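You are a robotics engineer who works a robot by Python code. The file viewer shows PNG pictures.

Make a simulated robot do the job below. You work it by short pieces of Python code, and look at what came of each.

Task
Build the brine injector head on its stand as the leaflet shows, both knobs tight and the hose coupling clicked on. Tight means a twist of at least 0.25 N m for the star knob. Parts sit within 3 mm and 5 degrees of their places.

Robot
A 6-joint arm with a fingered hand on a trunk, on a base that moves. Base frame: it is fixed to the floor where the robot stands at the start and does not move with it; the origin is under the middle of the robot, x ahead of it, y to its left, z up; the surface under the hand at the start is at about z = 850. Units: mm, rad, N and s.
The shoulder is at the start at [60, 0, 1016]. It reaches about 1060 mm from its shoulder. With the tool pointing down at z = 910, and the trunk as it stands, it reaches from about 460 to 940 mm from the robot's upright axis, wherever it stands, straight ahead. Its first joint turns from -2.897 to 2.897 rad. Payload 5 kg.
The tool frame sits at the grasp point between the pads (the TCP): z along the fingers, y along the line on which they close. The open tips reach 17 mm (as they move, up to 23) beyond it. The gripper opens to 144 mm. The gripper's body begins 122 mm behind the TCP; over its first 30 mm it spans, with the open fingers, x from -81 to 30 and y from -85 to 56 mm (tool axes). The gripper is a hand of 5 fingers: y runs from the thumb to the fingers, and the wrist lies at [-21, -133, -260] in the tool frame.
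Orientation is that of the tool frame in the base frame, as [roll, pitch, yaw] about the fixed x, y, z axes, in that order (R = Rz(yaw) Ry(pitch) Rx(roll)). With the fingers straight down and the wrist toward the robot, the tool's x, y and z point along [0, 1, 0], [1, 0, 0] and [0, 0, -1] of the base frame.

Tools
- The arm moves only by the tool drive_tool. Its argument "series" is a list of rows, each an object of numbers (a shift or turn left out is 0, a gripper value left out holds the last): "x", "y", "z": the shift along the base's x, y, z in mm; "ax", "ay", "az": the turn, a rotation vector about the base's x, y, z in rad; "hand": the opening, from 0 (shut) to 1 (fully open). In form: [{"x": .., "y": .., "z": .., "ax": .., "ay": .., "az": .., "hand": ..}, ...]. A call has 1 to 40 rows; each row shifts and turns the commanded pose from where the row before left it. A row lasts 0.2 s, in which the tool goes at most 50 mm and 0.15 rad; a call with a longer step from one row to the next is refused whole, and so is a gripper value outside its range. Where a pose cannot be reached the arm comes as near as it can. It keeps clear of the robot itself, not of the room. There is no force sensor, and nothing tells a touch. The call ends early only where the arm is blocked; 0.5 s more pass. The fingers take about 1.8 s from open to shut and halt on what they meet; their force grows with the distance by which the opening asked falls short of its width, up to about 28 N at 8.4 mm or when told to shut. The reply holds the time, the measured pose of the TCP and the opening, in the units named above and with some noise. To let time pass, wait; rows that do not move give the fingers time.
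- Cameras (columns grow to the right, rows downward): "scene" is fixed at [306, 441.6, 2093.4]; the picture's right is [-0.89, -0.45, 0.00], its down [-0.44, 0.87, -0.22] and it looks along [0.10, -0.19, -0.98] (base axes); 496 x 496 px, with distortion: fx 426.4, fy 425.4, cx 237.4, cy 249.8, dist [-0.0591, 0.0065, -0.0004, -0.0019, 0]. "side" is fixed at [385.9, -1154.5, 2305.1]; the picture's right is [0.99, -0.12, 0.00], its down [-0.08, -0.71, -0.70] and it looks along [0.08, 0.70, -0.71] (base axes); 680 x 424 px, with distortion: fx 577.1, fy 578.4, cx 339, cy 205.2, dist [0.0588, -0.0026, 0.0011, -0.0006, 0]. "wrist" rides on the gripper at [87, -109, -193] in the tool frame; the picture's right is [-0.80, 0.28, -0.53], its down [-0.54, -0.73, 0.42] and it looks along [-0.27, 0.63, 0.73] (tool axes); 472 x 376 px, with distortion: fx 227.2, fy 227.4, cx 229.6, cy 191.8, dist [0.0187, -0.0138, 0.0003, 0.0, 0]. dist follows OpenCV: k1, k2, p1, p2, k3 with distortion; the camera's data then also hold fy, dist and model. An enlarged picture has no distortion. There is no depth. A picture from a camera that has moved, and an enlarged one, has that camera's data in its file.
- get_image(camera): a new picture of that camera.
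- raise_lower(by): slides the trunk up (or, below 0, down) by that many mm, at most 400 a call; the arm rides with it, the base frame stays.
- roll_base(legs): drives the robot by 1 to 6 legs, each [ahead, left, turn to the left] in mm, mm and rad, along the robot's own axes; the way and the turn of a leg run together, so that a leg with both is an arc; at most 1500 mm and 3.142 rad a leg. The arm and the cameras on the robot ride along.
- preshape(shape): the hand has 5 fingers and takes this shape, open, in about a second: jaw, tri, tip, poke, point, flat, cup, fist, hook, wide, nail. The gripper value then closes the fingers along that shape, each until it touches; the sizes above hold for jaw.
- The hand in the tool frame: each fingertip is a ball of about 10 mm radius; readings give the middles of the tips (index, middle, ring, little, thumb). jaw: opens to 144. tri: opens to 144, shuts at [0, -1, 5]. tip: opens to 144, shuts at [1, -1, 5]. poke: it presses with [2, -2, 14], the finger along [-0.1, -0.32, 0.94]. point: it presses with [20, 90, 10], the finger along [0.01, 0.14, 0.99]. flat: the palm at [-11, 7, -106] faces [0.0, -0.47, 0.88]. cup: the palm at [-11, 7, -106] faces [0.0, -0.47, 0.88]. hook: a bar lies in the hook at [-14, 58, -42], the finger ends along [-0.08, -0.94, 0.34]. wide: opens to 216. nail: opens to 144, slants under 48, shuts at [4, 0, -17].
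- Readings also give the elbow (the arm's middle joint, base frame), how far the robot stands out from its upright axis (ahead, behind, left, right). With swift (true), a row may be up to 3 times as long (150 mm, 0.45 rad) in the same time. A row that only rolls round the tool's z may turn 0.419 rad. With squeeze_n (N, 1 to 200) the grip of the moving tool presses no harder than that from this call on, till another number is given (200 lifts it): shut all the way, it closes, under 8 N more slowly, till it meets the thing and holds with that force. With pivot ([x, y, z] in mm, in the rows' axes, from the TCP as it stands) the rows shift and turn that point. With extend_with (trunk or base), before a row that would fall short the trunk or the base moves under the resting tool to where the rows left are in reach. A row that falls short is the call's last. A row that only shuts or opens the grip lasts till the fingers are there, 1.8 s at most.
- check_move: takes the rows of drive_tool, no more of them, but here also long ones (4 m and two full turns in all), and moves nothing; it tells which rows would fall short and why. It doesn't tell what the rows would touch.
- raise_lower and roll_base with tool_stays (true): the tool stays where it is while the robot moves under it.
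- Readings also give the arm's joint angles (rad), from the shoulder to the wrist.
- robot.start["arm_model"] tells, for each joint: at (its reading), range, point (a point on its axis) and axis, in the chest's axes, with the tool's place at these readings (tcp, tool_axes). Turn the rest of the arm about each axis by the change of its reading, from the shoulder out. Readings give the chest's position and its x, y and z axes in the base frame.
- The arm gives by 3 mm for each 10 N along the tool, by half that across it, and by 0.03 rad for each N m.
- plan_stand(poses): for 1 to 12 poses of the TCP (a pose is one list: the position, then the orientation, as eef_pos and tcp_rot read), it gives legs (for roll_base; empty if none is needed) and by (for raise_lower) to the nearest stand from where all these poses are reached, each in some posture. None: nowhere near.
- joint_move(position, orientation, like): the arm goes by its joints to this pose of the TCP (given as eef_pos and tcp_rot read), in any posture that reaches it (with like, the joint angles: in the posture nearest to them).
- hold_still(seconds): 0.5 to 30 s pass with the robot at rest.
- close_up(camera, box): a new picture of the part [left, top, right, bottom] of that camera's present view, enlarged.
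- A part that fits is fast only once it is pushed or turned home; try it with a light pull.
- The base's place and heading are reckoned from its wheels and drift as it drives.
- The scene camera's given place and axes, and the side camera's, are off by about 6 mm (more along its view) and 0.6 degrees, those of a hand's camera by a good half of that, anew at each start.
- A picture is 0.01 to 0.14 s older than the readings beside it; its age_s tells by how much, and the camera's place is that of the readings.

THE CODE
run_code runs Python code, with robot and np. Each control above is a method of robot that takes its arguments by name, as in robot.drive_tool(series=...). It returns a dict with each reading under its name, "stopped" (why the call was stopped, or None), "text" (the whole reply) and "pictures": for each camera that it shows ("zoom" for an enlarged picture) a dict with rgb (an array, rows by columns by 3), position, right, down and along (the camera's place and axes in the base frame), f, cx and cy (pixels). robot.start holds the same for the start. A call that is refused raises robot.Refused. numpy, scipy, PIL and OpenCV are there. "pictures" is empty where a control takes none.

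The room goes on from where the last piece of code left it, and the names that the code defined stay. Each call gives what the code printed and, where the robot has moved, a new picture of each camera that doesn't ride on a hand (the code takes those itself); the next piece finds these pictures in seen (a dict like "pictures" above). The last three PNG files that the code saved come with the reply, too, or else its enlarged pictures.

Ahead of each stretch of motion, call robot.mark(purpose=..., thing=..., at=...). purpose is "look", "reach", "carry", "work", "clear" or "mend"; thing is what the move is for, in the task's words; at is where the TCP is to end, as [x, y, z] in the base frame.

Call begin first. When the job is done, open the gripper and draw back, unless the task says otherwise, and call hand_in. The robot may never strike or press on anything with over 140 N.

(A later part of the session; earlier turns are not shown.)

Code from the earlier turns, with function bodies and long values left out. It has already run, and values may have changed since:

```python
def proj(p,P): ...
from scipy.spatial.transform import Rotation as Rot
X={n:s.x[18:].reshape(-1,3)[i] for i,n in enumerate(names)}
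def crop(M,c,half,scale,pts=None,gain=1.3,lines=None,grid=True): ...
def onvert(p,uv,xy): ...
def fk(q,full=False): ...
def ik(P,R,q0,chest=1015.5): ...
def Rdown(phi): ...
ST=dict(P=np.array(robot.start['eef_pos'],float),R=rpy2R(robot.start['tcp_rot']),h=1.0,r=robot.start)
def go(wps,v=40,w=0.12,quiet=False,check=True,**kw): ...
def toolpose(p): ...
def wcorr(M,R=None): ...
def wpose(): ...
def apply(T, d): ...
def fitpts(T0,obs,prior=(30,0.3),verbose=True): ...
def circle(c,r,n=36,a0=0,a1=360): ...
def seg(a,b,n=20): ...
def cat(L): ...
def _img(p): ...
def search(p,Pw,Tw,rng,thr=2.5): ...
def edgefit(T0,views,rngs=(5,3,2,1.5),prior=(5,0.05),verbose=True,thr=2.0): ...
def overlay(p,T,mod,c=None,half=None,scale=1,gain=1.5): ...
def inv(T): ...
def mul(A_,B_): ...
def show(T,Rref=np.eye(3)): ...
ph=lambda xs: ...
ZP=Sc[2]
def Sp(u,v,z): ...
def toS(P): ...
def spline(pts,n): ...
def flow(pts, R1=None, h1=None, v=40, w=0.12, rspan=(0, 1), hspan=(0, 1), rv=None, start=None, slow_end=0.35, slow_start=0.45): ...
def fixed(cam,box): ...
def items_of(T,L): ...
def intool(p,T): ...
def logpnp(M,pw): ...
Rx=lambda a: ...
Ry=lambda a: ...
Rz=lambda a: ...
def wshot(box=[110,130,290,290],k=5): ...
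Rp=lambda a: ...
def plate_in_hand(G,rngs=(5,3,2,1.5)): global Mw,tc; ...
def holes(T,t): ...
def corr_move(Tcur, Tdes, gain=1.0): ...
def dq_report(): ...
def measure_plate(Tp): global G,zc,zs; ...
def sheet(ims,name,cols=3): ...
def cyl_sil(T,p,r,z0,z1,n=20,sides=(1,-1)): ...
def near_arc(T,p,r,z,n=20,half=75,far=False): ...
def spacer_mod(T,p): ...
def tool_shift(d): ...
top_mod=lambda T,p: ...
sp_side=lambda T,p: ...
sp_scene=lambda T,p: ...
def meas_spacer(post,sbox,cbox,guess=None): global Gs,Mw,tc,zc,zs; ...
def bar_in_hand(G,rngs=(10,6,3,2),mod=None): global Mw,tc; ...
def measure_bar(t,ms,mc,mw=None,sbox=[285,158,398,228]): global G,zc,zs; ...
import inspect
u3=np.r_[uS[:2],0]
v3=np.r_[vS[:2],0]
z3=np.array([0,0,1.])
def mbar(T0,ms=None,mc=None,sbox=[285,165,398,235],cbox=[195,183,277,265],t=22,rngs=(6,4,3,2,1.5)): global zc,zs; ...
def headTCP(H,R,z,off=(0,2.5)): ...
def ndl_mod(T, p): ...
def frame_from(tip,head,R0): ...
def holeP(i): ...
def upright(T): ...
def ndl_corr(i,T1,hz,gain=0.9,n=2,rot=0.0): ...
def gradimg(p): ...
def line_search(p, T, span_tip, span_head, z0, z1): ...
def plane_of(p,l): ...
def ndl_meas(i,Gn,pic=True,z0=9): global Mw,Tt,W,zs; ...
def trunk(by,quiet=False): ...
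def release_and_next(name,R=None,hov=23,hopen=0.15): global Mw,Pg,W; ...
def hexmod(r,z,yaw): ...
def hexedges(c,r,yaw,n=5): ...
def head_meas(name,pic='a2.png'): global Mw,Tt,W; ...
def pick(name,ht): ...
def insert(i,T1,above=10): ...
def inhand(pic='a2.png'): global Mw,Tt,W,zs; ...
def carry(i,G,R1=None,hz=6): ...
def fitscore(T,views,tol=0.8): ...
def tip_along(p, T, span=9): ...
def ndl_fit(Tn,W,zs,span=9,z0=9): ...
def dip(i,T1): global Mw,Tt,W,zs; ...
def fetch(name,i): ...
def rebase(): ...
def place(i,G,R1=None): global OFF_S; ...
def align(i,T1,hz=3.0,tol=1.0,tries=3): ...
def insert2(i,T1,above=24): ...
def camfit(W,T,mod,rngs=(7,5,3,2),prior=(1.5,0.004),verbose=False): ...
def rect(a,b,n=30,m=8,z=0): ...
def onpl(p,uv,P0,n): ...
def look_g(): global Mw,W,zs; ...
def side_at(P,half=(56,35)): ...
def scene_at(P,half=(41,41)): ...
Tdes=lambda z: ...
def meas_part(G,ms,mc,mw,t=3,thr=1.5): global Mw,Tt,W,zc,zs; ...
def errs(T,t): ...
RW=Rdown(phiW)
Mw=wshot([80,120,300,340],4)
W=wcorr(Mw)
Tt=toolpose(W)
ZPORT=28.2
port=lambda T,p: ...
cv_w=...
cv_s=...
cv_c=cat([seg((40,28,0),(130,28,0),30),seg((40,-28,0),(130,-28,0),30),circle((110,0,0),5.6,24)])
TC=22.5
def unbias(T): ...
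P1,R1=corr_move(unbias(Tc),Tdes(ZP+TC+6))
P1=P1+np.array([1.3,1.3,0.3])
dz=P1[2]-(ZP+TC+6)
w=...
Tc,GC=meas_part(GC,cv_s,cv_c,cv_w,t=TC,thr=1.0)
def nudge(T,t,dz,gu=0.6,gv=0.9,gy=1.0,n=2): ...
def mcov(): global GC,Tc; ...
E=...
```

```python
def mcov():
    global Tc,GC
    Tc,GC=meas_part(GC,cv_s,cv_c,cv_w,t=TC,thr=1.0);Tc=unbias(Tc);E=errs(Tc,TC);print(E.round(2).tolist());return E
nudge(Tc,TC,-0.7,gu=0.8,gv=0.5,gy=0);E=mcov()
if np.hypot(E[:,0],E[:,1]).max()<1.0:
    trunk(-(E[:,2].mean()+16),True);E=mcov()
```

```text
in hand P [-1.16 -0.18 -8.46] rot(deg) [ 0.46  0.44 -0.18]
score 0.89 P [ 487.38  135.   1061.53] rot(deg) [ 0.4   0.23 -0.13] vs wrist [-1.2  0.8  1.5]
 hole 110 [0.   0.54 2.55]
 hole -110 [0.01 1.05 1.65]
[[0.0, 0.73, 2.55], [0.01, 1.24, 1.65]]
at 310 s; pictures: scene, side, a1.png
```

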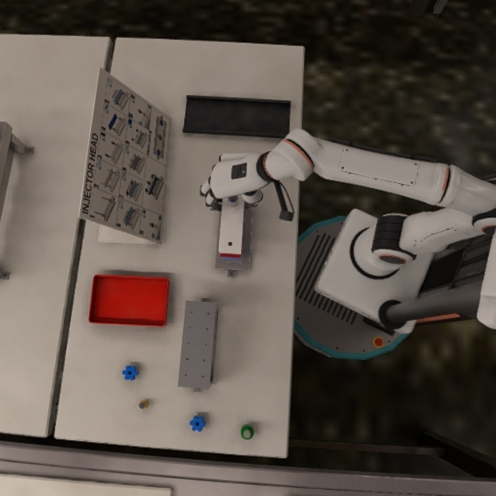

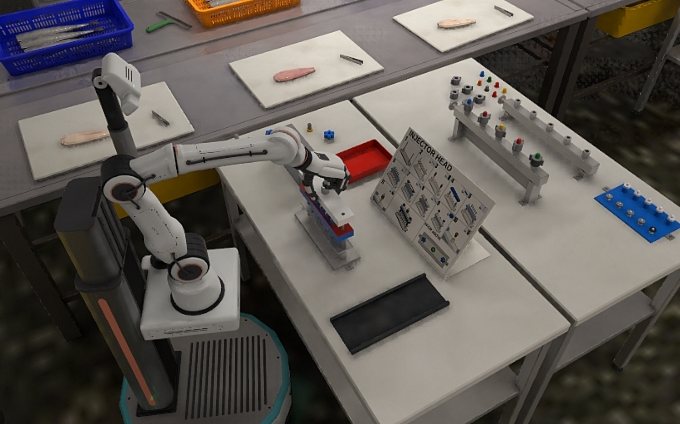

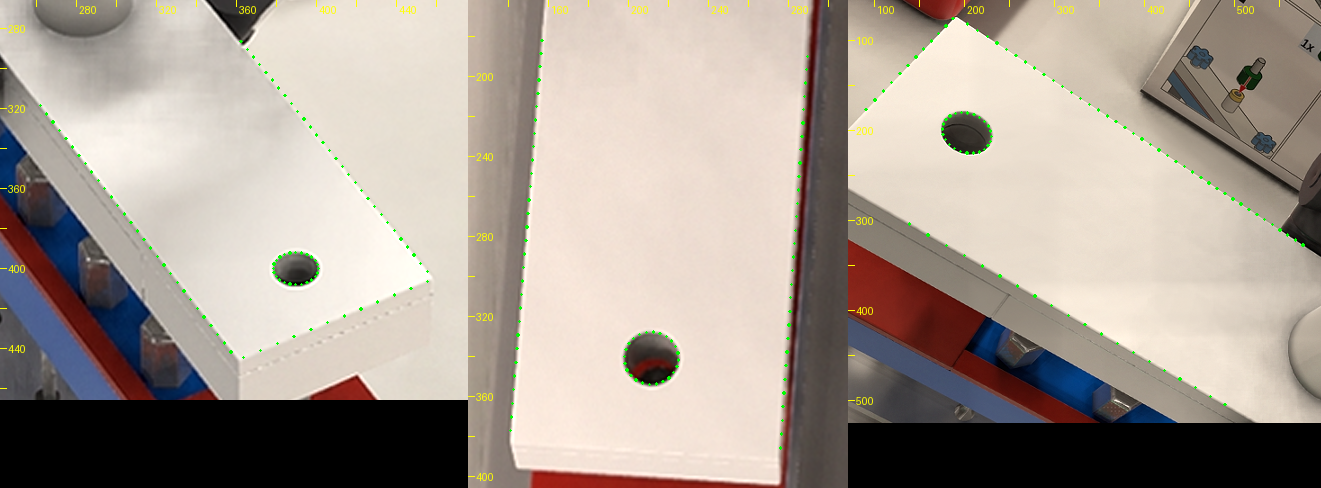

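```python
nudge(Tc,TC,-0.3,gu=0,gv=0.9,gy=0);E=mcov()
if np.hypot(E[:,0],E[:,1]).max()<1.1:
    trunk(-(E[:,2].mean()+17),True);E=mcov()
```

```text
in hand P [-1.14 -0.15 -8.43] rot(deg) [ 0.48  0.39 -0.16]
score 0.89 P [ 487.34  134.4  1061.31] rot(deg) [ 0.46  0.32 -0.2 ] vs wrist [0.4 1.3 0.6]
 hole 110 [-0.5   0.13  2.5 ]
 hole -110 [-0.49  0.88  1.27]
[[-0.5, 0.32, 2.5], [-0.49, 1.08, 1.27]]
at 310 s; pictures: scene, side, a1.png
```

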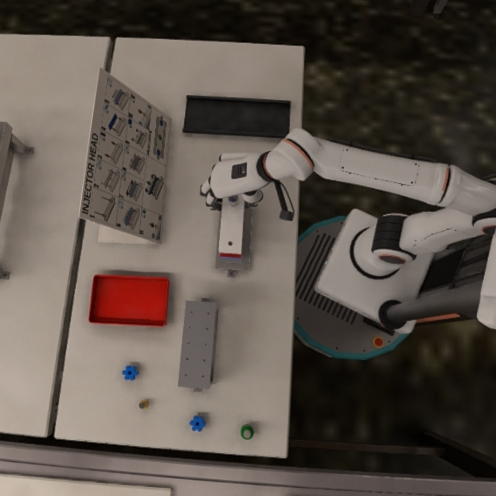

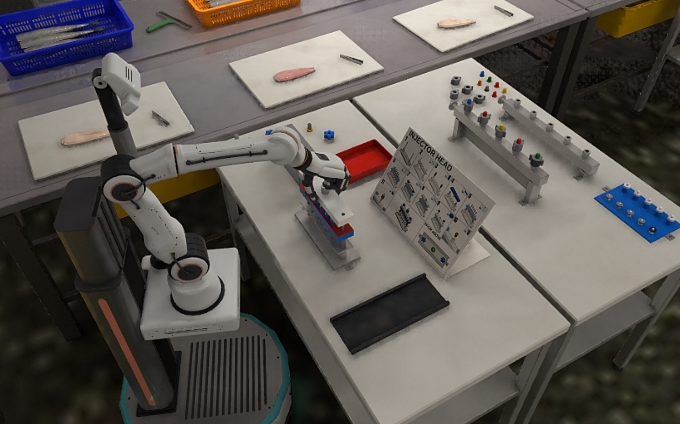

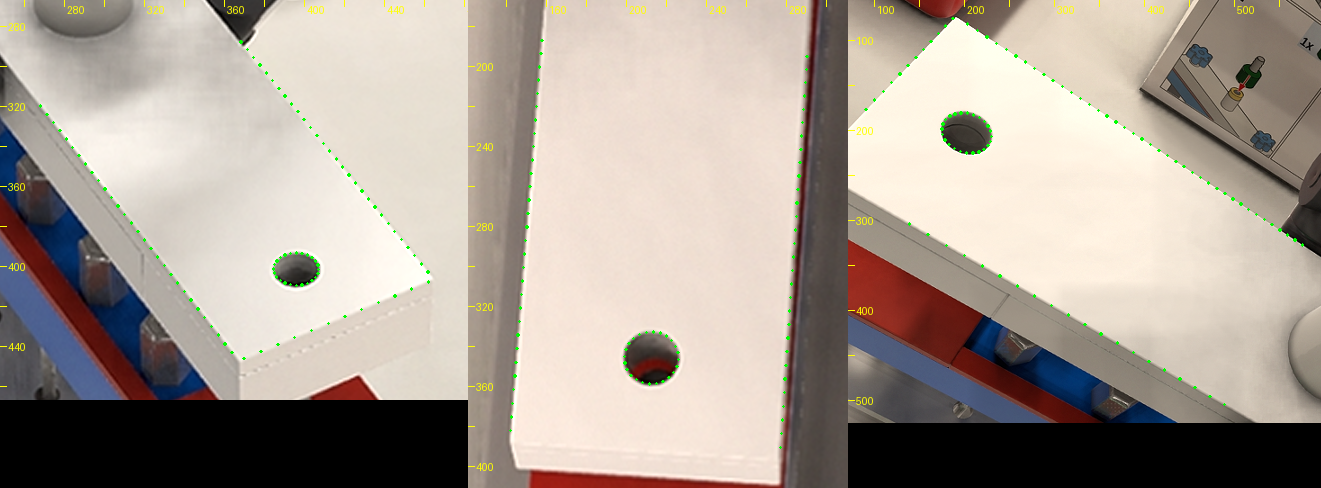

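```python
trunk(-10,True);E=mcov()
```

```text
in hand P [-1.07 -0.26 -8.45] rot(deg) [0.44 0.48 0.08]
score 0.88 P [ 486.94  135.15 1051.25] rot(deg) [0.33 0.6  0.05] vs wrist [1.  0.4 0.3]
 hole 110 [ 0.45  0.57 -7.03]
 hole -110 [ 0.46  0.38 -9.33]
[[0.45, 0.76, -7.04], [0.46, 0.58, -9.33]]
at 311 s; pictures: scene, side, a1.png
```

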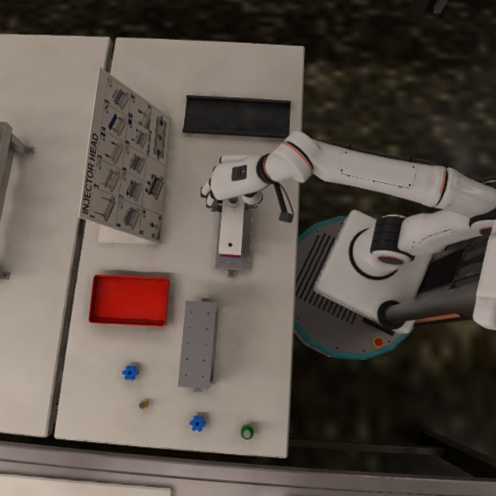

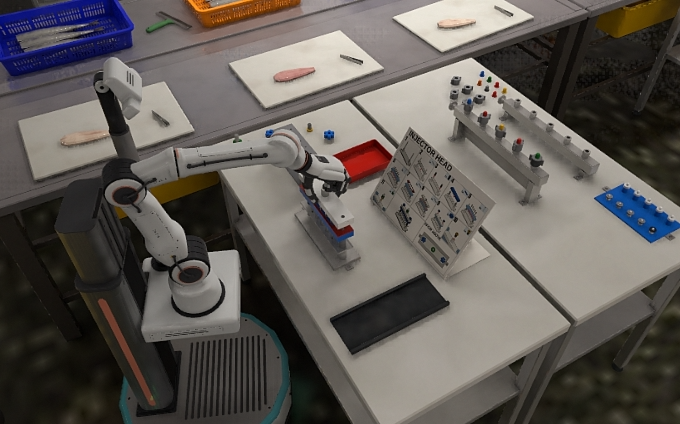

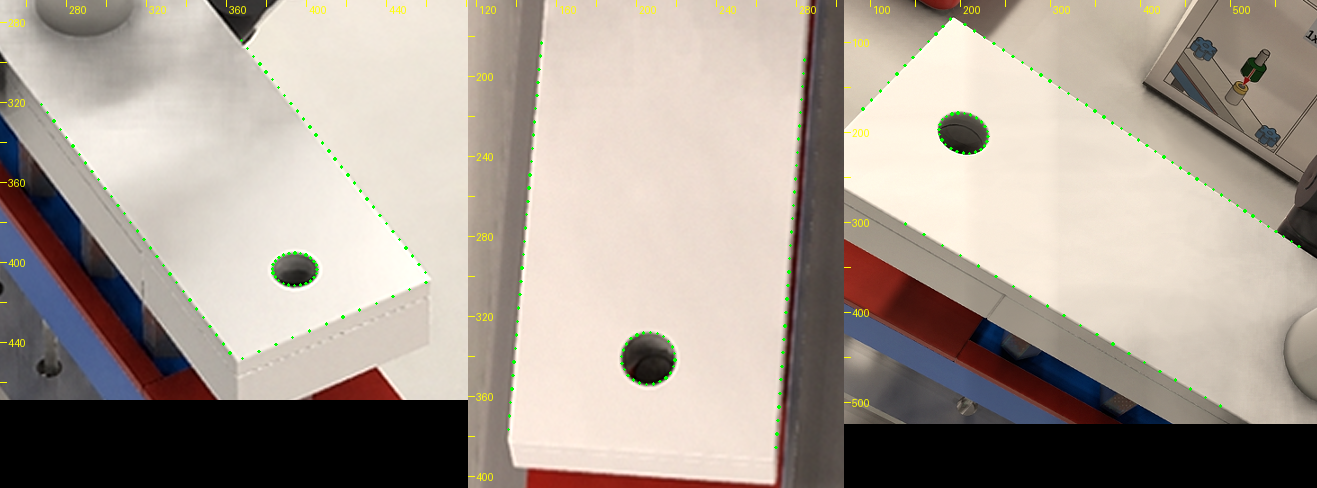

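```python
nudge(Tc,TC,-12.5,gu=0.3,gv=0.9,gy=0,n=3);E=mcov()
if np.hypot(E[:,0],E[:,1]).max()<0.6:
    trunk(-(E[:,2].mean()+28),True);E=mcov()
```

```text
in hand P [-0.86 -0.28 -8.44] rot(deg) [0.4  0.29 0.15]
score 0.92 P [ 486.05  133.29 1038.08] rot(deg) [ 0.53 -0.03  0.17] vs wrist [-0.1  0.8  1.1]
 hole 110 [ -1.16  -0.82 -21.41]
 hole -110 [ -1.16  -1.47 -21.28]
[[-1.16, -0.62, -21.41], [-1.16, -1.27, -21.28]]
at 312 s; pictures: scene, side, a1.png
```

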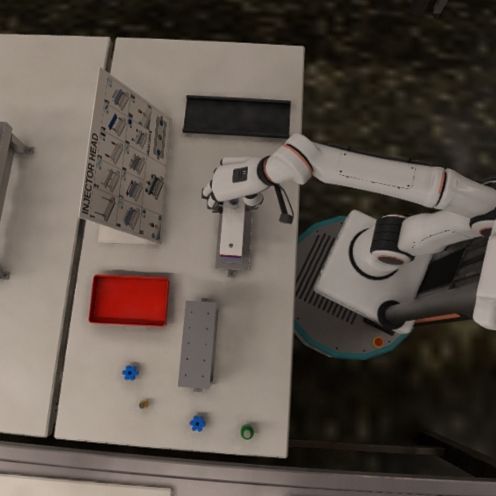

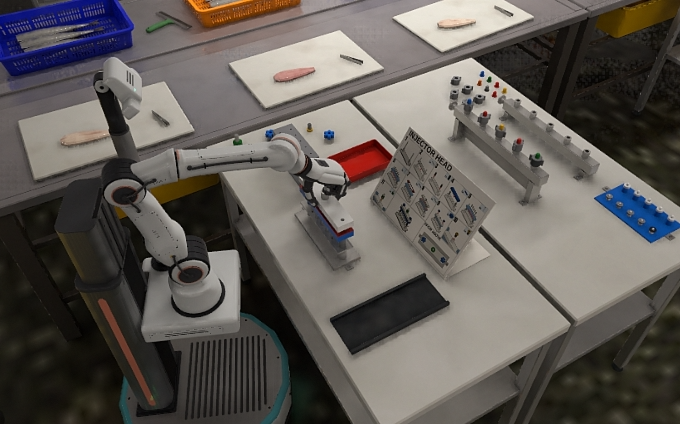

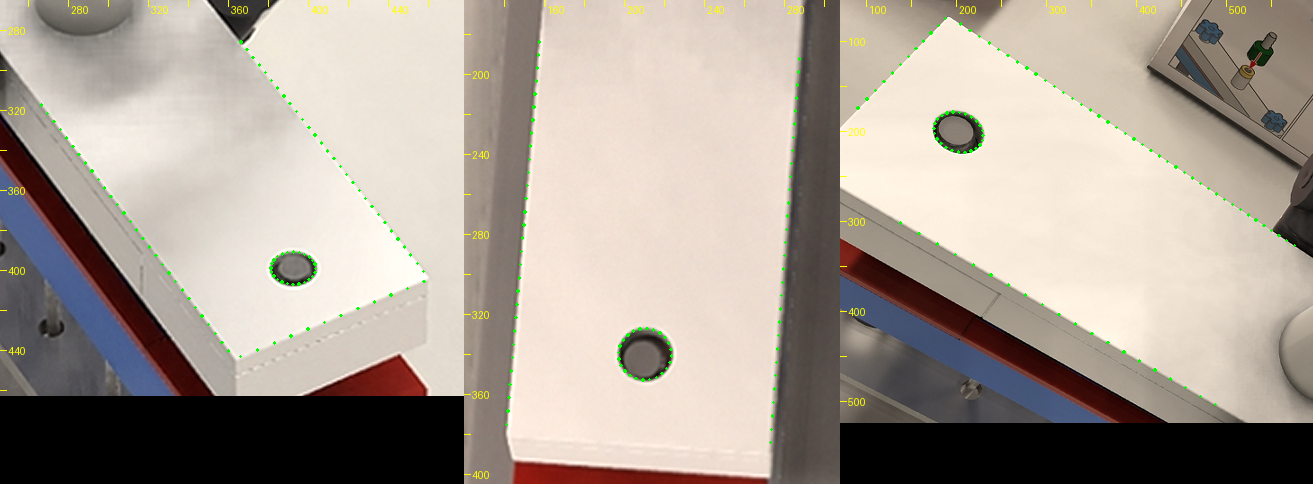

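```python
P0=ST['P'].copy()
go([dict(P=P0-4.6*z3,n=2),dict(P=P0-4.6*z3+1.0*u3+1.0*v3,n=4)],quiet=False)
E=mcov()
```

```text
check: every row is in reach
fingertips at the last pose, as now bent (base frame): [[516.0, 161.0, 1019.0], [525.0, 139.0, 1020.0], [494.0, 100.0, 1117.0], [500.0, 85.0, 1124.0], [455.0, 123.0, 1020.0]]
t 313.4 stopped None P [ 487.3  136.5 1024.9] err [ 2.2  -0.46 -0.44] rot err mrad [-4.57  3.22 -2.59] w 51.8
  tips [[12.1, 35.4, 5.8], [-12.8, 35.6, 4.9], [-36.4, -6.8, -93.6], [-52.1, -8.2, -100.0], [0.6, -36.8, 3.9]] q [-0.201, -0.377, 0.0, 2.072, -0.086, 0.949, -0.525] chest [-0.5, 0.1, 953.8]
in hand P [-0.24  0.67 -6.26] rot(deg) [-1.08 -0.39  0.36]
score 0.83 P [ 486.59  135.53 1033.09] rot(deg) [ 0.53 -0.24  0.11] vs wrist [ 0.2 -0.6  3.2]
 hole 110 [  0.61   0.42 -26.79]
 hole -110 [  0.61   0.02 -25.88]
[[0.61, 0.62, -26.79], [0.61, 0.22, -25.88]]
at 313 s; pictures: scene, side, a1.png
```

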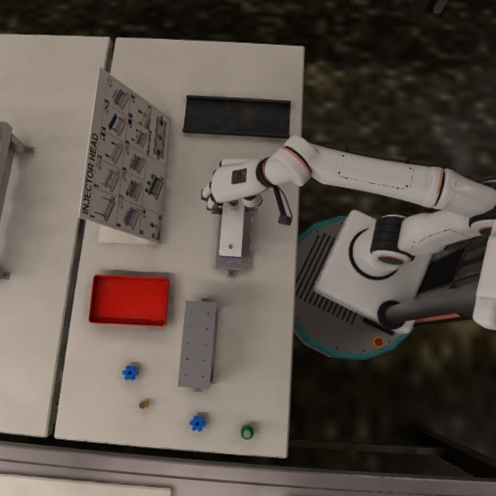

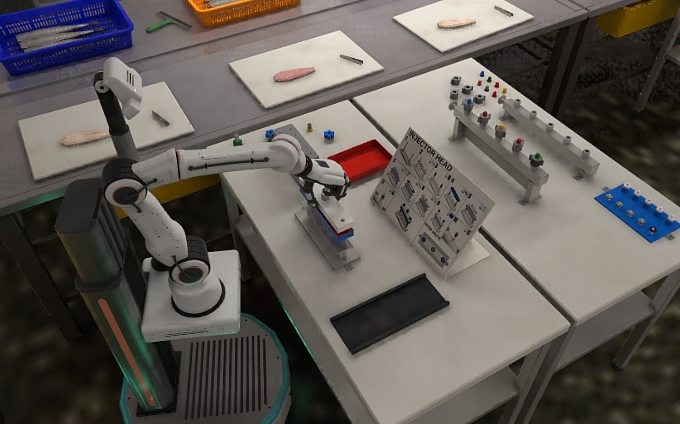

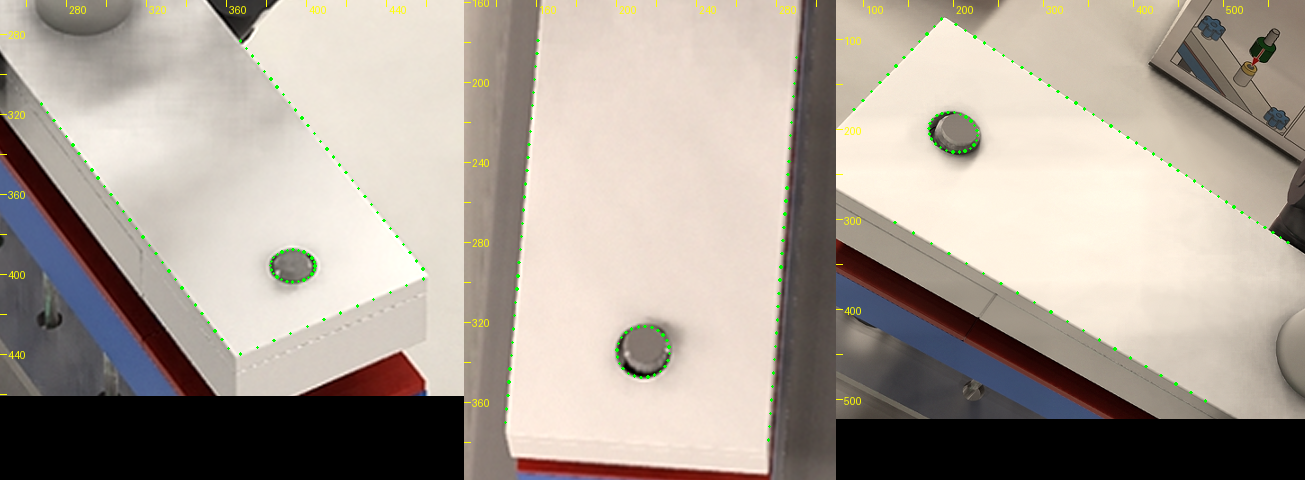

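```python
GC=(np.array([-1.0,-0.2,-8.4]),GC[1]@Rx(1.4))
cv_s=cat([seg((-130,28,0),(-30,28,0),30),seg((-130,-28,0),(-25,-28,0),30),seg((-130,-28,0),(-130,28,0),20)])
cv_c=cat([seg((40,28,0),(130,28,0),30),seg((40,-28,0),(130,-28,0),30),seg((130,-28,0),(130,28,0),14)])
cv_w=cat([seg((15,28,0),(130,28,0),40),seg((130,-10,0),(130,28,0),12),seg((20,-28,0),(110,-28,0),20)])
go([dict(P=ST['P']-7*z3-0.25*u3-0.2*v3,n=2)]);E=mcov()
if E[:,2].max()<-30.5:
    go([dict(P=ST['P']+(-42.7-E[:,2].mean()-1.3)*z3,n=3)]);E=mcov()
```

```text
check: every row is in reach
fingertips at the last pose, as now bent (base frame): [[516.0, 161.0, 1012.0], [525.0, 139.0, 1013.0], [494.0, 99.0, 1110.0], [500.0, 84.0, 1117.0], [454.0, 122.0, 1013.0]]
t 314.2 stopped None P [ 487.6  135.4 1017.4] err [ 2.59 -1.25 -0.94] rot err mrad [-4.71  0.98 -2.59] w 51.8
  tips [[12.1, 35.4, 5.8], [-12.8, 35.6, 4.9], [-36.4, -6.8, -93.6], [-52.1, -8.2, -100.0], [0.6, -36.8, 3.9]] q [-0.201, -0.379, 0.0, 2.091, -0.075, 0.93, -0.525] chest [-0.5, 0.1, 954.0]
in hand P [-0.99 -0.25 -8.  ] rot(deg) [-0.02 -0.01 -0.03]
score 0.94 P [ 486.    135.06 1026.95] rot(deg) [ 0.37 -0.26 -0.08] vs wrist [0.1 0.1 0.9]
 hole 110 [  0.4   -0.6  -32.98]
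 hole -110 [  0.4   -0.29 -31.99]
[[0.4, -0.4, -32.98], [0.4, -0.09, -31.99]]
check: every row is in reach
fingertips at the last pose, as now bent (base frame): [[516.0, 161.0, 1000.0], [525.0, 139.0, 1001.0], [494.0, 99.0, 1099.0], [500.0, 84.0, 1106.0], [454.0, 122.0, 1002.0]]
t 315.0 stopped None P [ 486.9  136.  1008.9] err [ 1.89 -0.65  2.08] rot err mrad [-5.24 -0.33 -1.59] w 50.1
  tips [[12.1, 35.4, 5.8], [-12.8, 35.6, 4.9], [-36.4, -6.8, -93.6], [-52.1, -8.2, -100.0], [0.6, -36.8, 3.9]] q [-0.201, -0.377, 0.0, 2.11, -0.065, 0.902, -0.52] chest [-0.8, 0.3, 954.1]
in hand P [-0.8  -0.05 -7.73] rot(deg) [ 0.14  0.05 -0.05]
score 0.86 P [ 486.45  135.05 1018.43] rot(deg) [ 0.55 -0.26 -0.02] vs wrist [0.2 0.1 0.7]
 hole 110 [  0.22  -0.14 -41.5 ]
 hole -110 [  0.22  -0.07 -40.49]
[[0.22, 0.06, -41.5], [0.22, 0.13, -40.5]]
at 315 s; pictures: scene, side, a1.png
```

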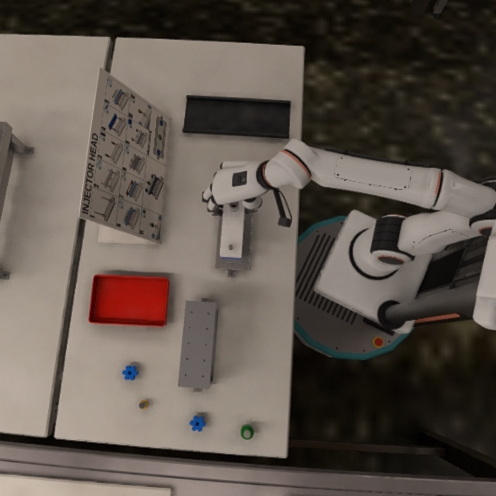

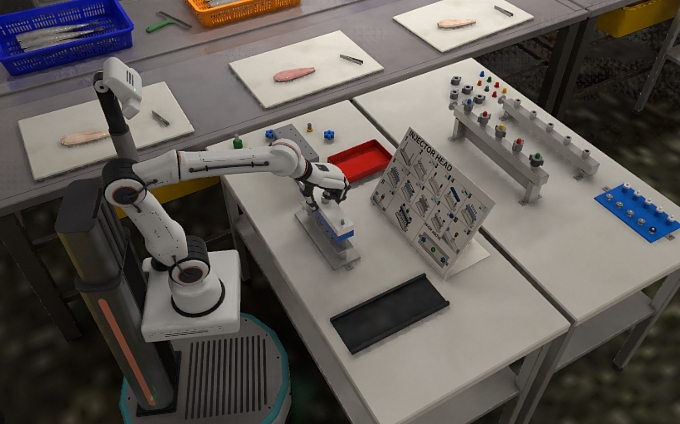

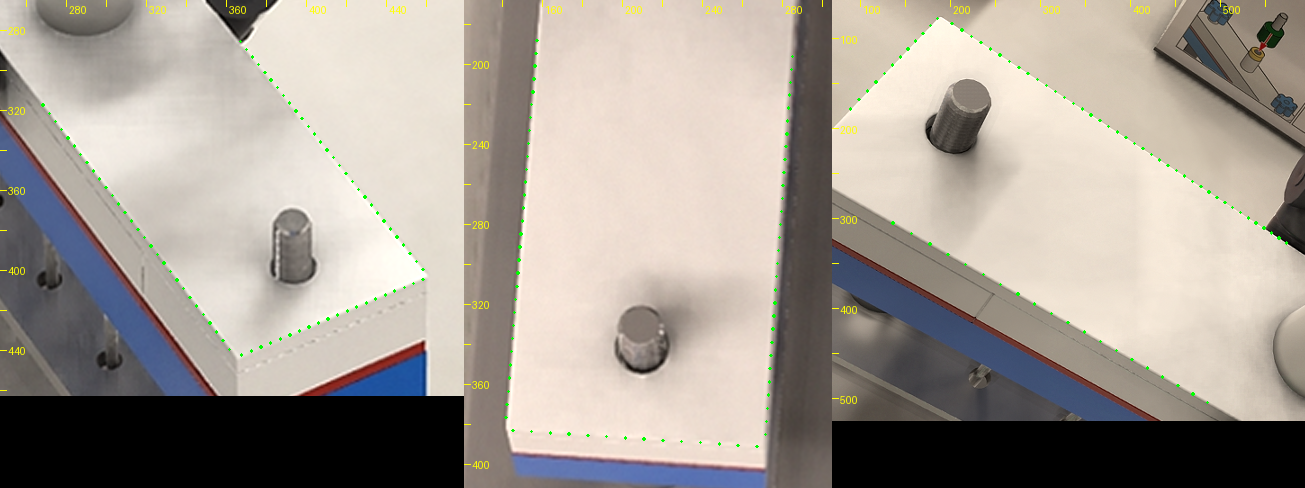

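```python
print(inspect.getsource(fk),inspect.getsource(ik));am=robot.start['arm_model'];print(am)
print(ST['r']['text'])
zs=side_at(X['KA'],(25,18));zc=scene_at(X['KA'],(20,20));zs2=side_at(X['KB'],(25,18));zc2=scene_at(X['KB'],(20,20))
f=lambda p,k:crop(p,np.array(p['rgb'].shape[1::-1])/2,np.array(p['rgb'].shape[1::-1])/2,k,gain=1.4)
sheet([f(zs,3),f(zc,3),f(zs2,3),f(zc2,3)],'a1.png',2)
```

```text
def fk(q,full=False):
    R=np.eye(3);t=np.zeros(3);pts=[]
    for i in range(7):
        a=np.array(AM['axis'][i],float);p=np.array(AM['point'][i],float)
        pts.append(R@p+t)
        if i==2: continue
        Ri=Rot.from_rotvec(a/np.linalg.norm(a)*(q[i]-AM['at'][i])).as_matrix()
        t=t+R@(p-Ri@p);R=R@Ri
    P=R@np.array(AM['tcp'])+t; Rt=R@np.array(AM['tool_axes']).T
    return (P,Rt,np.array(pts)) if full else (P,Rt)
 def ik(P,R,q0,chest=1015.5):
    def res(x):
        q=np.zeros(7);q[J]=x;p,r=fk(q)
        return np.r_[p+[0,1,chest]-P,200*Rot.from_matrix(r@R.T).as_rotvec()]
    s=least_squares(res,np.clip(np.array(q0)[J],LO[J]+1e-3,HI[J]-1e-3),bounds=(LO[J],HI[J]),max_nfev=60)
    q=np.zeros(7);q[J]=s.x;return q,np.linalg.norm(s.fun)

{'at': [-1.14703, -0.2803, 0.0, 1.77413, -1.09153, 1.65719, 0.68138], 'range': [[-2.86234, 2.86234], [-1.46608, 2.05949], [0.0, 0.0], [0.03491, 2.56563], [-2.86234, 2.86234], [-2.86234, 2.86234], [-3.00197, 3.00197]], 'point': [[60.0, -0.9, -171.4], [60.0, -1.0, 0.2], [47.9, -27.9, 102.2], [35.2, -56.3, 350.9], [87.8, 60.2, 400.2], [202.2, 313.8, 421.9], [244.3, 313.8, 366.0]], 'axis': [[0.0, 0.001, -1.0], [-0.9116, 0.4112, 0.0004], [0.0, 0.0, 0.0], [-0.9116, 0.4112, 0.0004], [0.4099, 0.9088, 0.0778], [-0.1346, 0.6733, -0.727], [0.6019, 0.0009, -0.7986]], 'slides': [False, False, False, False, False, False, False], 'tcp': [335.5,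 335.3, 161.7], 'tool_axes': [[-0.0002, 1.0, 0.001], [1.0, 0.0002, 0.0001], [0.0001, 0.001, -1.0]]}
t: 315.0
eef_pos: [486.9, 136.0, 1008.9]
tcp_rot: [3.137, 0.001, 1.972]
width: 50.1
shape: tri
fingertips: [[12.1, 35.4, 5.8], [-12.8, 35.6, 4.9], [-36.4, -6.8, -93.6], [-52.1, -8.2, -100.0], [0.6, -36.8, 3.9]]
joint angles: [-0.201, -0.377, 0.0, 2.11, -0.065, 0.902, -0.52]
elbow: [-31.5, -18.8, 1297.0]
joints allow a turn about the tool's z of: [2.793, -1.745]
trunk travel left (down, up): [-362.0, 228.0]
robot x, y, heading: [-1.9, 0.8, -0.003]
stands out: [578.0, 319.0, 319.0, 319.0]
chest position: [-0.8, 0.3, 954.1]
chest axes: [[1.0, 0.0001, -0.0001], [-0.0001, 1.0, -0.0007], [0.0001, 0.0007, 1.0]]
at 315 s; pictures: a1.png
```

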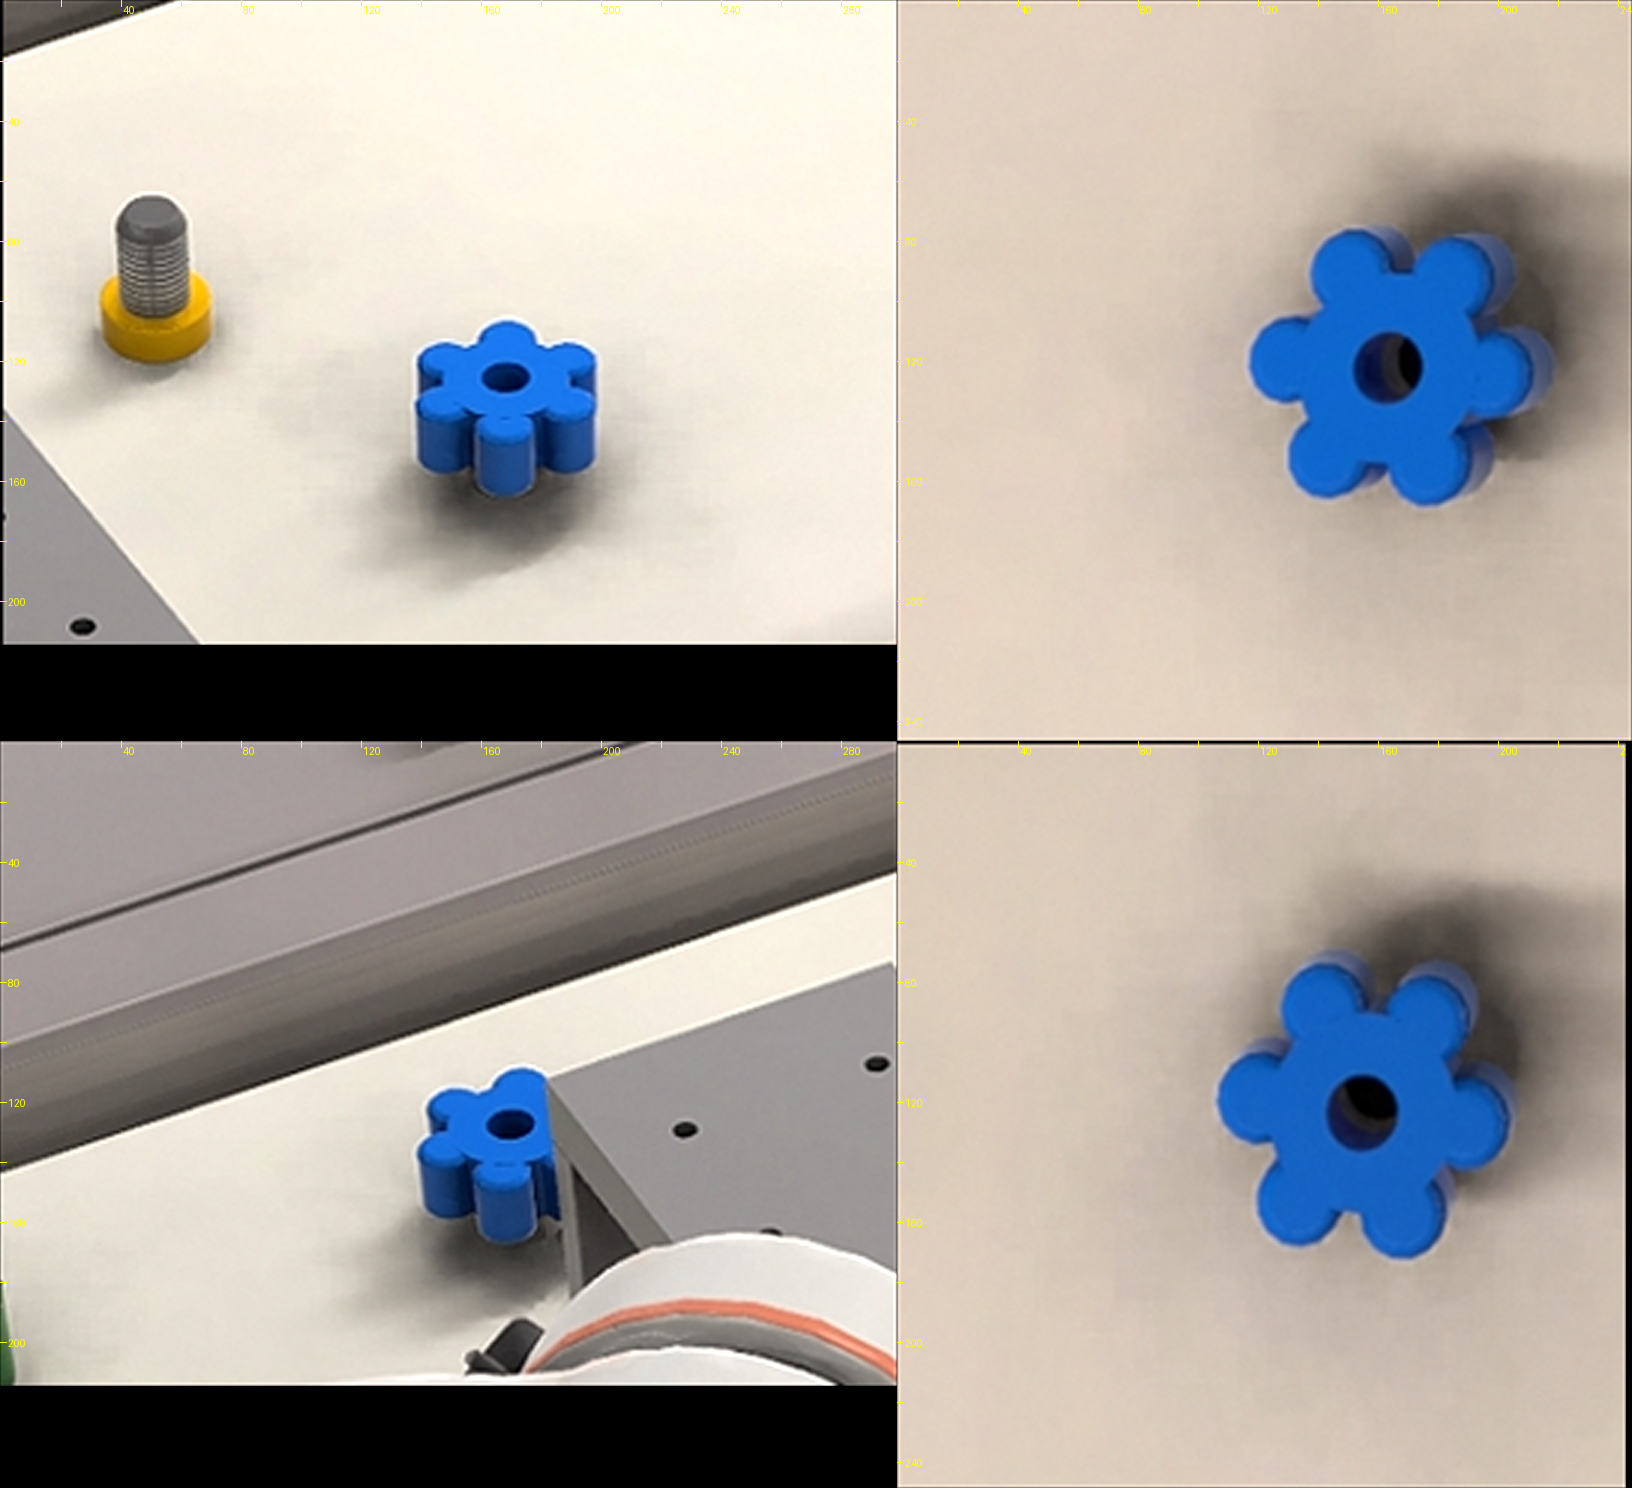

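```python
KR,KL=15.4,6.45
def knob_top(T,p):
    # lobes' outer arcs that face away from the camera (they bound the top), and the bore
    c=T[1].T@(p['position']-T[0]);c=c[:2]/np.linalg.norm(c[:2]);L=[circle((0,0,0),5.5,20)]
    for k in range(6):
        a=60*k;Pm,Tm=circle((KR*np.cos(np.radians(a)),KR*np.sin(np.radians(a)),0.5),KL,14,a-75,a+75)
        n=np.c_[Tm[:,1],-Tm[:,0]];m=n@c<0.15
        if m.any(): L.append((Pm[m],Tm[m]))
    return cat(L)
def fit_knob(P0,views,yaws=range(0,60,6),R0=None,prior=[2,2,1.5,1e-3,1e-3,0.1],rngs=(4,3,2,1.5)):
    best=None
    for y in yaws:
        R=Rdown(y) if R0 is None else R0@Rz(y)
        T=edgefit((P0,R),[(p,knob_top) for p in views],rngs=rngs,prior=prior,thr=1.5,verbose=False)
        sc=np.mean([s.mean() for s in fitscore(T,[(p,knob_top) for p in views],0.7)])
        if best is None or sc>best[0]: best=(sc,T)
    return best[1],best[0]
def yawof(R): return np.degrees(np.arctan2(R[1,1],R[0,1]))
TKA,sc=fit_knob(X['KA'],[zs,zc]);print(TKA[0],yawof(TKA[1]),sc)
TKB,sc=fit_knob(X['KB'],[zs2,zc2]);print(TKB[0],yawof(TKB[1]),sc)
sheet([overlay(zs,TKA,knob_top,scale=5),overlay(zc,TKA,knob_top,scale=4),overlay(zs2,TKB,knob_top,scale=5),overlay(zc2,TKB,knob_top,scale=4)],'a1.png',4)
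print('star bottom',onvert(zs,(167.5,165),TKA[0]+np.array([-2.5,-21.7,0]))[0])
q0=np.array(ST['r']['joint angles'])
for ch in (955,1016):
  for nm,Pp in (('L',Sp(110,0,1045)),('R',Sp(-110,0,1045))):
    out={}
    for sg in (1,-1):
        q=q0.copy()
        for ph in range(20,20+sg*200,sg*10):
            q,e=ik(Pp,Rdown(ph),q,ch)
            if e>0.5: break
            out[ph]=q.copy()
    ks=sorted(out);print(ch,nm,ks[0],ks[-1])
    for ph in ks[::3]: print('   ',ph,out[ph].round(2))
```

```text
[550.27 653.09 878.14] 52.67286909350145 0.8087412587412588
[320.03 686.2  878.17] -9.508256023315951 0.7395104895104896
star bottom 863.3199366704323
955 L -100 140
    -100 [-0.77  0.24  0.    1.38 -1.59  2.74  1.24]
    -70 [-0.84  0.07  0.    1.6  -1.37  2.22  1.24]
    -40 [-0.85 -0.13  0.    1.81 -1.2   1.77  1.07]
    -10 [-0.76 -0.3   0.    1.97 -0.94  1.33  0.72]
    20 [-0.57 -0.38  0.    2.03 -0.45  1.01  0.02]
    50 [-0.37 -0.32  0.    1.98  0.08  1.09 -0.94]
    80 [-0.26 -0.16  0.    1.84  0.2   1.45 -1.7 ]
    110 [-0.26  0.04  0.    1.63  0.04  1.88 -2.3 ]
    140 [-0.32  0.22  0.    1.42 -0.3   2.33 -2.92]
955 R -130 110
    -130 [-0.27  0.32  0.    1.29 -1.69  2.86  1.15]
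    -100 [-0.34  0.14  0.    1.51 -1.39  2.27  1.23]
    -70 [-0.36 -0.06  0.    1.74 -1.21  1.8   1.08]
    -40 [-0.28 -0.24  0.    1.91 -0.96  1.35  0.76]
    -10 [-0.11 -0.33  0.    1.99 -0.49  1.01  0.1 ]
    20 [ 0.09 -0.28  0.    1.95  0.05  1.06 -0.85]
    50 [ 0.2  -0.12  0.    1.8   0.2   1.41 -1.63]
    80 [ 0.21  0.07  0.    1.59  0.06  1.84 -2.24]
    110 [ 0.16  0.26  0.    1.36 -0.27  2.3  -2.86]
1016 L -140 140
    -140 [-0.62  0.39  0.    1.34 -1.35  2.86  1.76]
    -110 [-0.73  0.3   0.    1.46 -1.34  2.55  1.6 ]
    -80 [-0.82  0.14  0.    1.66 -1.27  2.17  1.48]
    -50 [-0.86 -0.04  0.    1.87 -1.18  1.76  1.31]
    -20 [-0.81 -0.23  0.    2.06 -1.03  1.32  1.02]
    10 [-0.64 -0.36  0.    2.16 -0.64  0.92  0.43]
    40 [-0.43 -0.35  0.    2.15  0.02  0.84 -0.63]
    70 [-0.28 -0.21  0.    2.03  0.3   1.17 -1.52]
    100 [-0.25 -0.01  0.    1.84  0.2   1.58 -2.13]
    130 [-0.3   0.17  0.    1.62 -0.07  1.99 -2.68]
1016 R -150 110
    -150 [-0.2   0.4   0.    1.32 -1.42  2.77  1.58]
    -120 [-0.3   0.27  0.    1.5  -1.31  2.35  1.5 ]
    -90 [-0.36  0.09  0.    1.73 -1.23  1.93  1.37]
    -60 [-0.35 -0.11  0.    1.94 -1.11  1.5   1.15]
    -30 [-0.23 -0.27  0.    2.08 -0.84  1.06  0.73]
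    0 [-0.04 -0.31  0.    2.12 -0.24  0.8  -0.15]
    30 [ 0.14 -0.22  0.    2.04  0.25  1.   -1.18]
    60 [ 0.22 -0.04  0.    1.87  0.27  1.4  -1.88]
    90 [ 0.2   0.15  0.    1.65  0.06  1.82 -2.44]
at 315 s; pictures: a1.png
```

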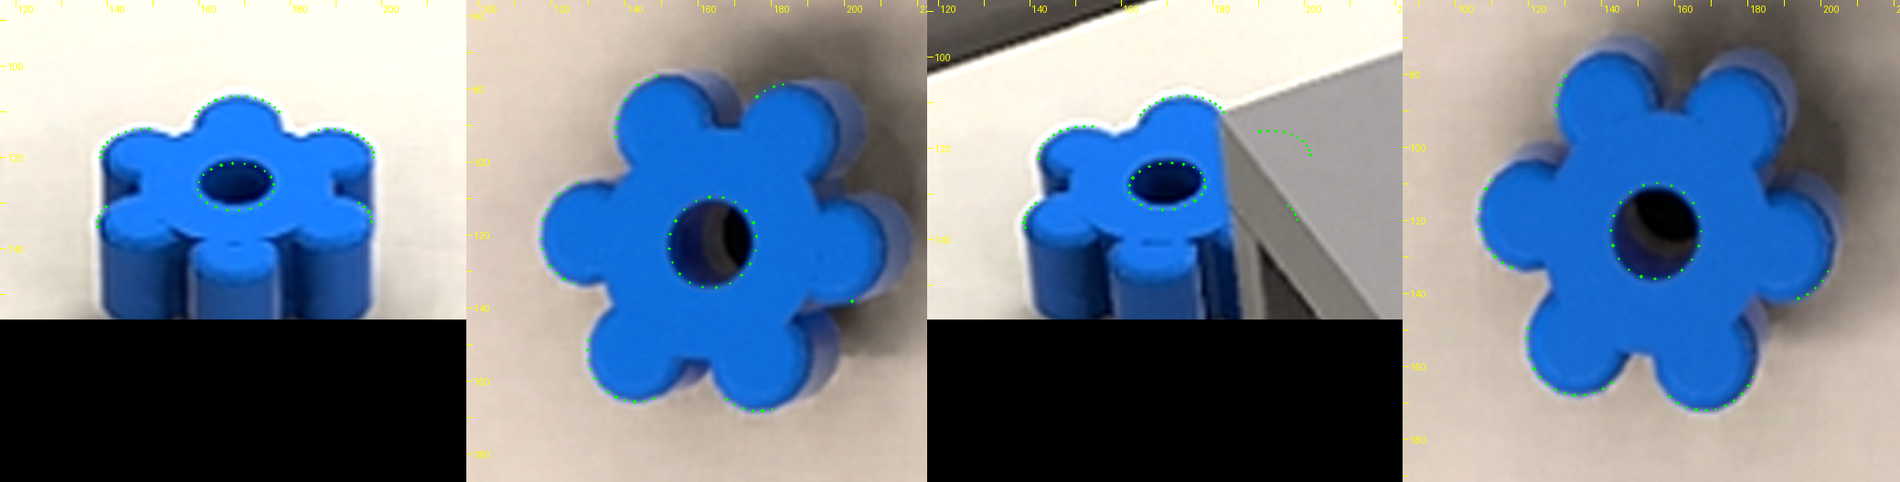

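```python
robot.mark(purpose='clear',thing='cover',at=list(Sp(0,0,1070)))
go([dict(P=ST['P']+1.5*z3,h=0.3,n=1),dict(h=0.5,n=1)],quiet=True)
trunk(62,True);print(rebase(),ST['r']['fingertips'])
KG=np.array([0,-0.5,-5.0])
RA=Rdown(yawof(TKA[1]));Pg=TKA[0]-RA@KG
robot.mark(purpose='reach',thing='star knob',at=list(Pg))
w=flow([Sp(45,28,1078),Sp(190,112,1055),Sp(380,218,985),Pg+[0,0,55]-10*u3-5*v3,Pg+[0,0,26]],RA,0.38,v=46,rspan=(0.05,0.8),hspan=(0.2,0.8))
go(w)
def knob_look(T,pic='a1.png',side=True):
    global Mw,W,Tt,zs
    Mw=wshot([150,170,280,290],6);W=wcorr(Mw);Tt=toolpose(W)
    best=None
    for d0 in ([0,0,0],[1.2,0,0],[-1.2,0,0],[0,1.2,0],[0,-1.2,0]):
        T2=edgefit((T[0]+np.array(d0,float),T[1]),[(W,knob_top)],rngs=(6,4,3,2),prior=[2,2,1e-3,1e-4,1e-4,0.03],thr=1.5,verbose=False);sc=fitscore(T2,[(W,knob_top)],0.8)[0].mean()
        if best is None or sc>best[0]: best=(sc,T2)
    G=mul(inv(Tt),best[1]);print('score',round(best[0],2),'in tool',show(G),'shift',(best[1][0]-T[0]).round(1),'tool-cmd',(Tt[0]-ST['P']).round(1))
    if pic: overlay(W,best[1],knob_top,c=np.array(W['rgb'].shape[1::-1])/2,half=np.array(W['rgb'].shape[1::-1])/2,scale=1.1).save(pic)
    return G
G=knob_look((TKA[0],RA))
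```

```text
[-0.41  0.4  -0.82] [[11.9, 46.0, 6.0], [-12.5, 45.2, 5.8], [-35.5, -9.5, -78.8], [-52.1, -12.1, -88.0], [-0.6, -46.7, 4.3]]
check: every row is in reach
fingertips at the last pose, as now bent (base frame): [[571.0, 696.0, 893.0], [590.0, 681.0, 893.0], [574.0, 623.0, 978.0], [586.0, 611.0, 987.0], [524.0, 615.0, 895.0]]
t 321.5 stopped None P [553.  652.  900.2] err [ 2.43 -1.48  1.06] rot err mrad [-2.85  2.18 -2.11] w 55.9
  tips [[12.7, 37.1, 4.8], [-12.0, 37.6, 4.4], [-35.1, -9.9, -77.6], [-51.0, -12.4, -88.0], [0.2, -38.8, 2.6]] q [-0.892, 0.785, 0.0, 1.065, -0.168, 0.752, -0.237] chest [0.8, 2.4, 1014.0]
score 0.67 in tool P [ 2.45 -2.44 20.51] rot(deg) [-0.22  0.05 -0.07] shift [-1.7 -1.5 -0. ] tool-cmd [ 1.5 -1.4 -0.5]
at 322 s; pictures: scene, side, a1.png
```

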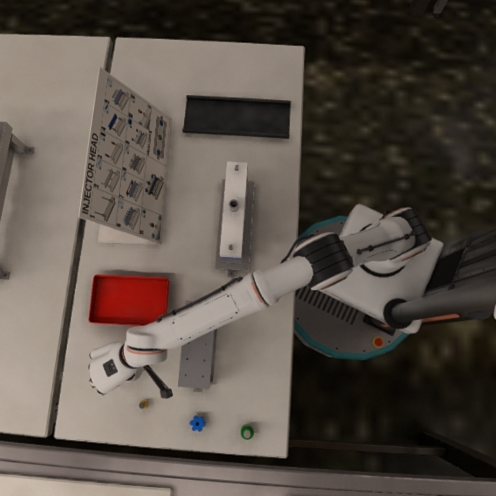

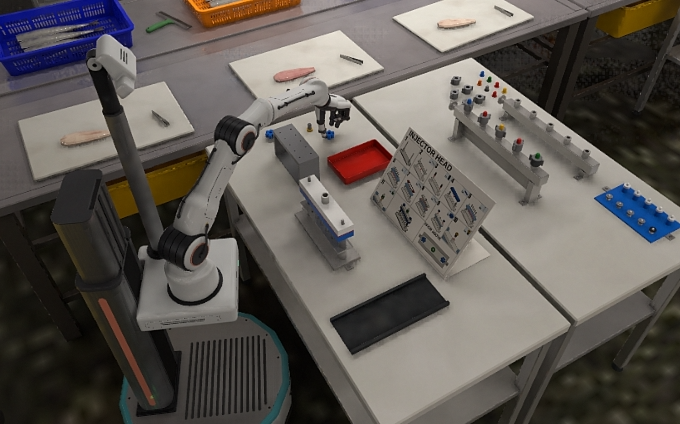

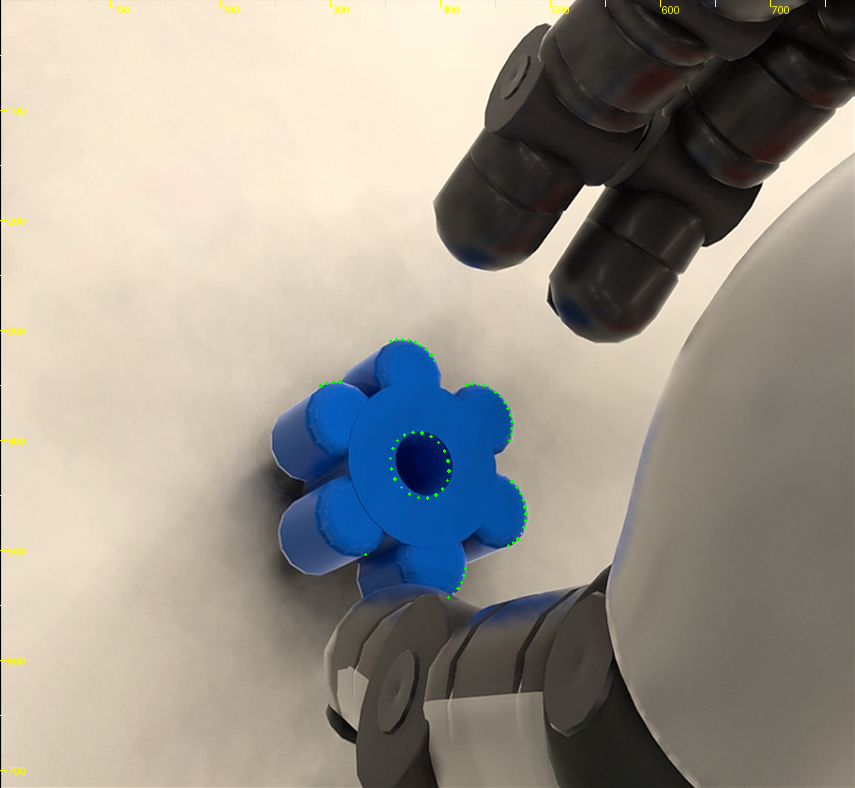

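```python
def knob_top(T,p):
    c=T[1].T@(p['position']-T[0]);c=c[:2]/np.linalg.norm(c[:2]);L=[circle((0,0,0),5.15,24)]
    for k in range(6):
        a=60*k;Pm,Tm=circle((KR*np.cos(np.radians(a)),KR*np.sin(np.radians(a)),0.6),6.2,14,a-75,a+75)
        n=np.c_[Tm[:,1],-Tm[:,0]];m=n@c<0.0
        if m.any(): L.append((Pm[m],Tm[m]))
    return cat(L)
P1=ST['P']+RA@np.array([1.6,-1.5,25.5])
go([dict(P=P1+8*z3,n=1),dict(P=P1,h=0.35,n=1),dict(h=0,n=1),dict(n=1)],squeeze_n=15)
robot.mark(purpose='carry',thing='star knob',at=list(Sp(110,0,1056)))
go([dict(P=P1+6*z3,n=1),dict(P=P1+34*z3,n=1),dict(P=P1+50*z3,n=1)])
Mw=wshot([150,170,280,290],6);W=wcorr(Mw);Tt=toolpose(W);zs=side_at(ST['P'],(25,20))
T0=mul(Tt,(KG,np.eye(3)))
sheet([overlay(W,T0,knob_top,c=(430,380),half=(250,250),scale=1.8),overlay(zs,T0,knob_top,c=proj(zs,T0[0])[0],half=(75,75),scale=6)],'a1.png')
```

```text
check: every row is in reach
fingertips at the last pose, as now bent (base frame): [[563.0, 689.0, 868.0], [583.0, 675.0, 868.0], [572.0, 623.0, 951.0], [583.0, 611.0, 961.0], [526.0, 621.0, 869.0]]
t 324.7 stopped None P [551.8 652.6 872.5] err [ 3.41 -0.66 -1.14] rot err mrad [-1.27  0.97 -2.11] w 34.6
  tips [[12.6, 27.2, 4.8], [-12.3, 27.0, 5.7], [-35.5, -7.4, -92.9], [-52.1, -8.8, -100.5], [1.0, -25.5, 4.5]] q [-0.895, 0.799, 0.0, 1.108, -0.15, 0.682, -0.213] chest [0.8, 2.4, 1014.0]
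check: every row is in reach
fingertips at the last pose, as now bent (base frame): [[557.0, 681.0, 918.0], [576.0, 666.0, 918.0], [574.0, 624.0, 1016.0], [586.0, 614.0, 1023.0], [533.0, 632.0, 919.0]]
t 325.7 stopped None P [550.6 651.9 924.3] err [ 2.21 -1.36  0.66] rot err mrad [-1.08 -0.43 -3.11] w 34.6
  tips [[12.6, 27.2, 4.8], [-12.3, 27.0, 5.7], [-36.0, -5.9, -92.8], [-51.8, -6.7, -99.6], [1.0, -25.5, 4.5]] q [-0.895, 0.759, 0.0, 1.045, -0.187, 0.803, -0.243] chest [0.8, 2.4, 1014.0]
at 326 s; pictures: scene, side, a1.png
```

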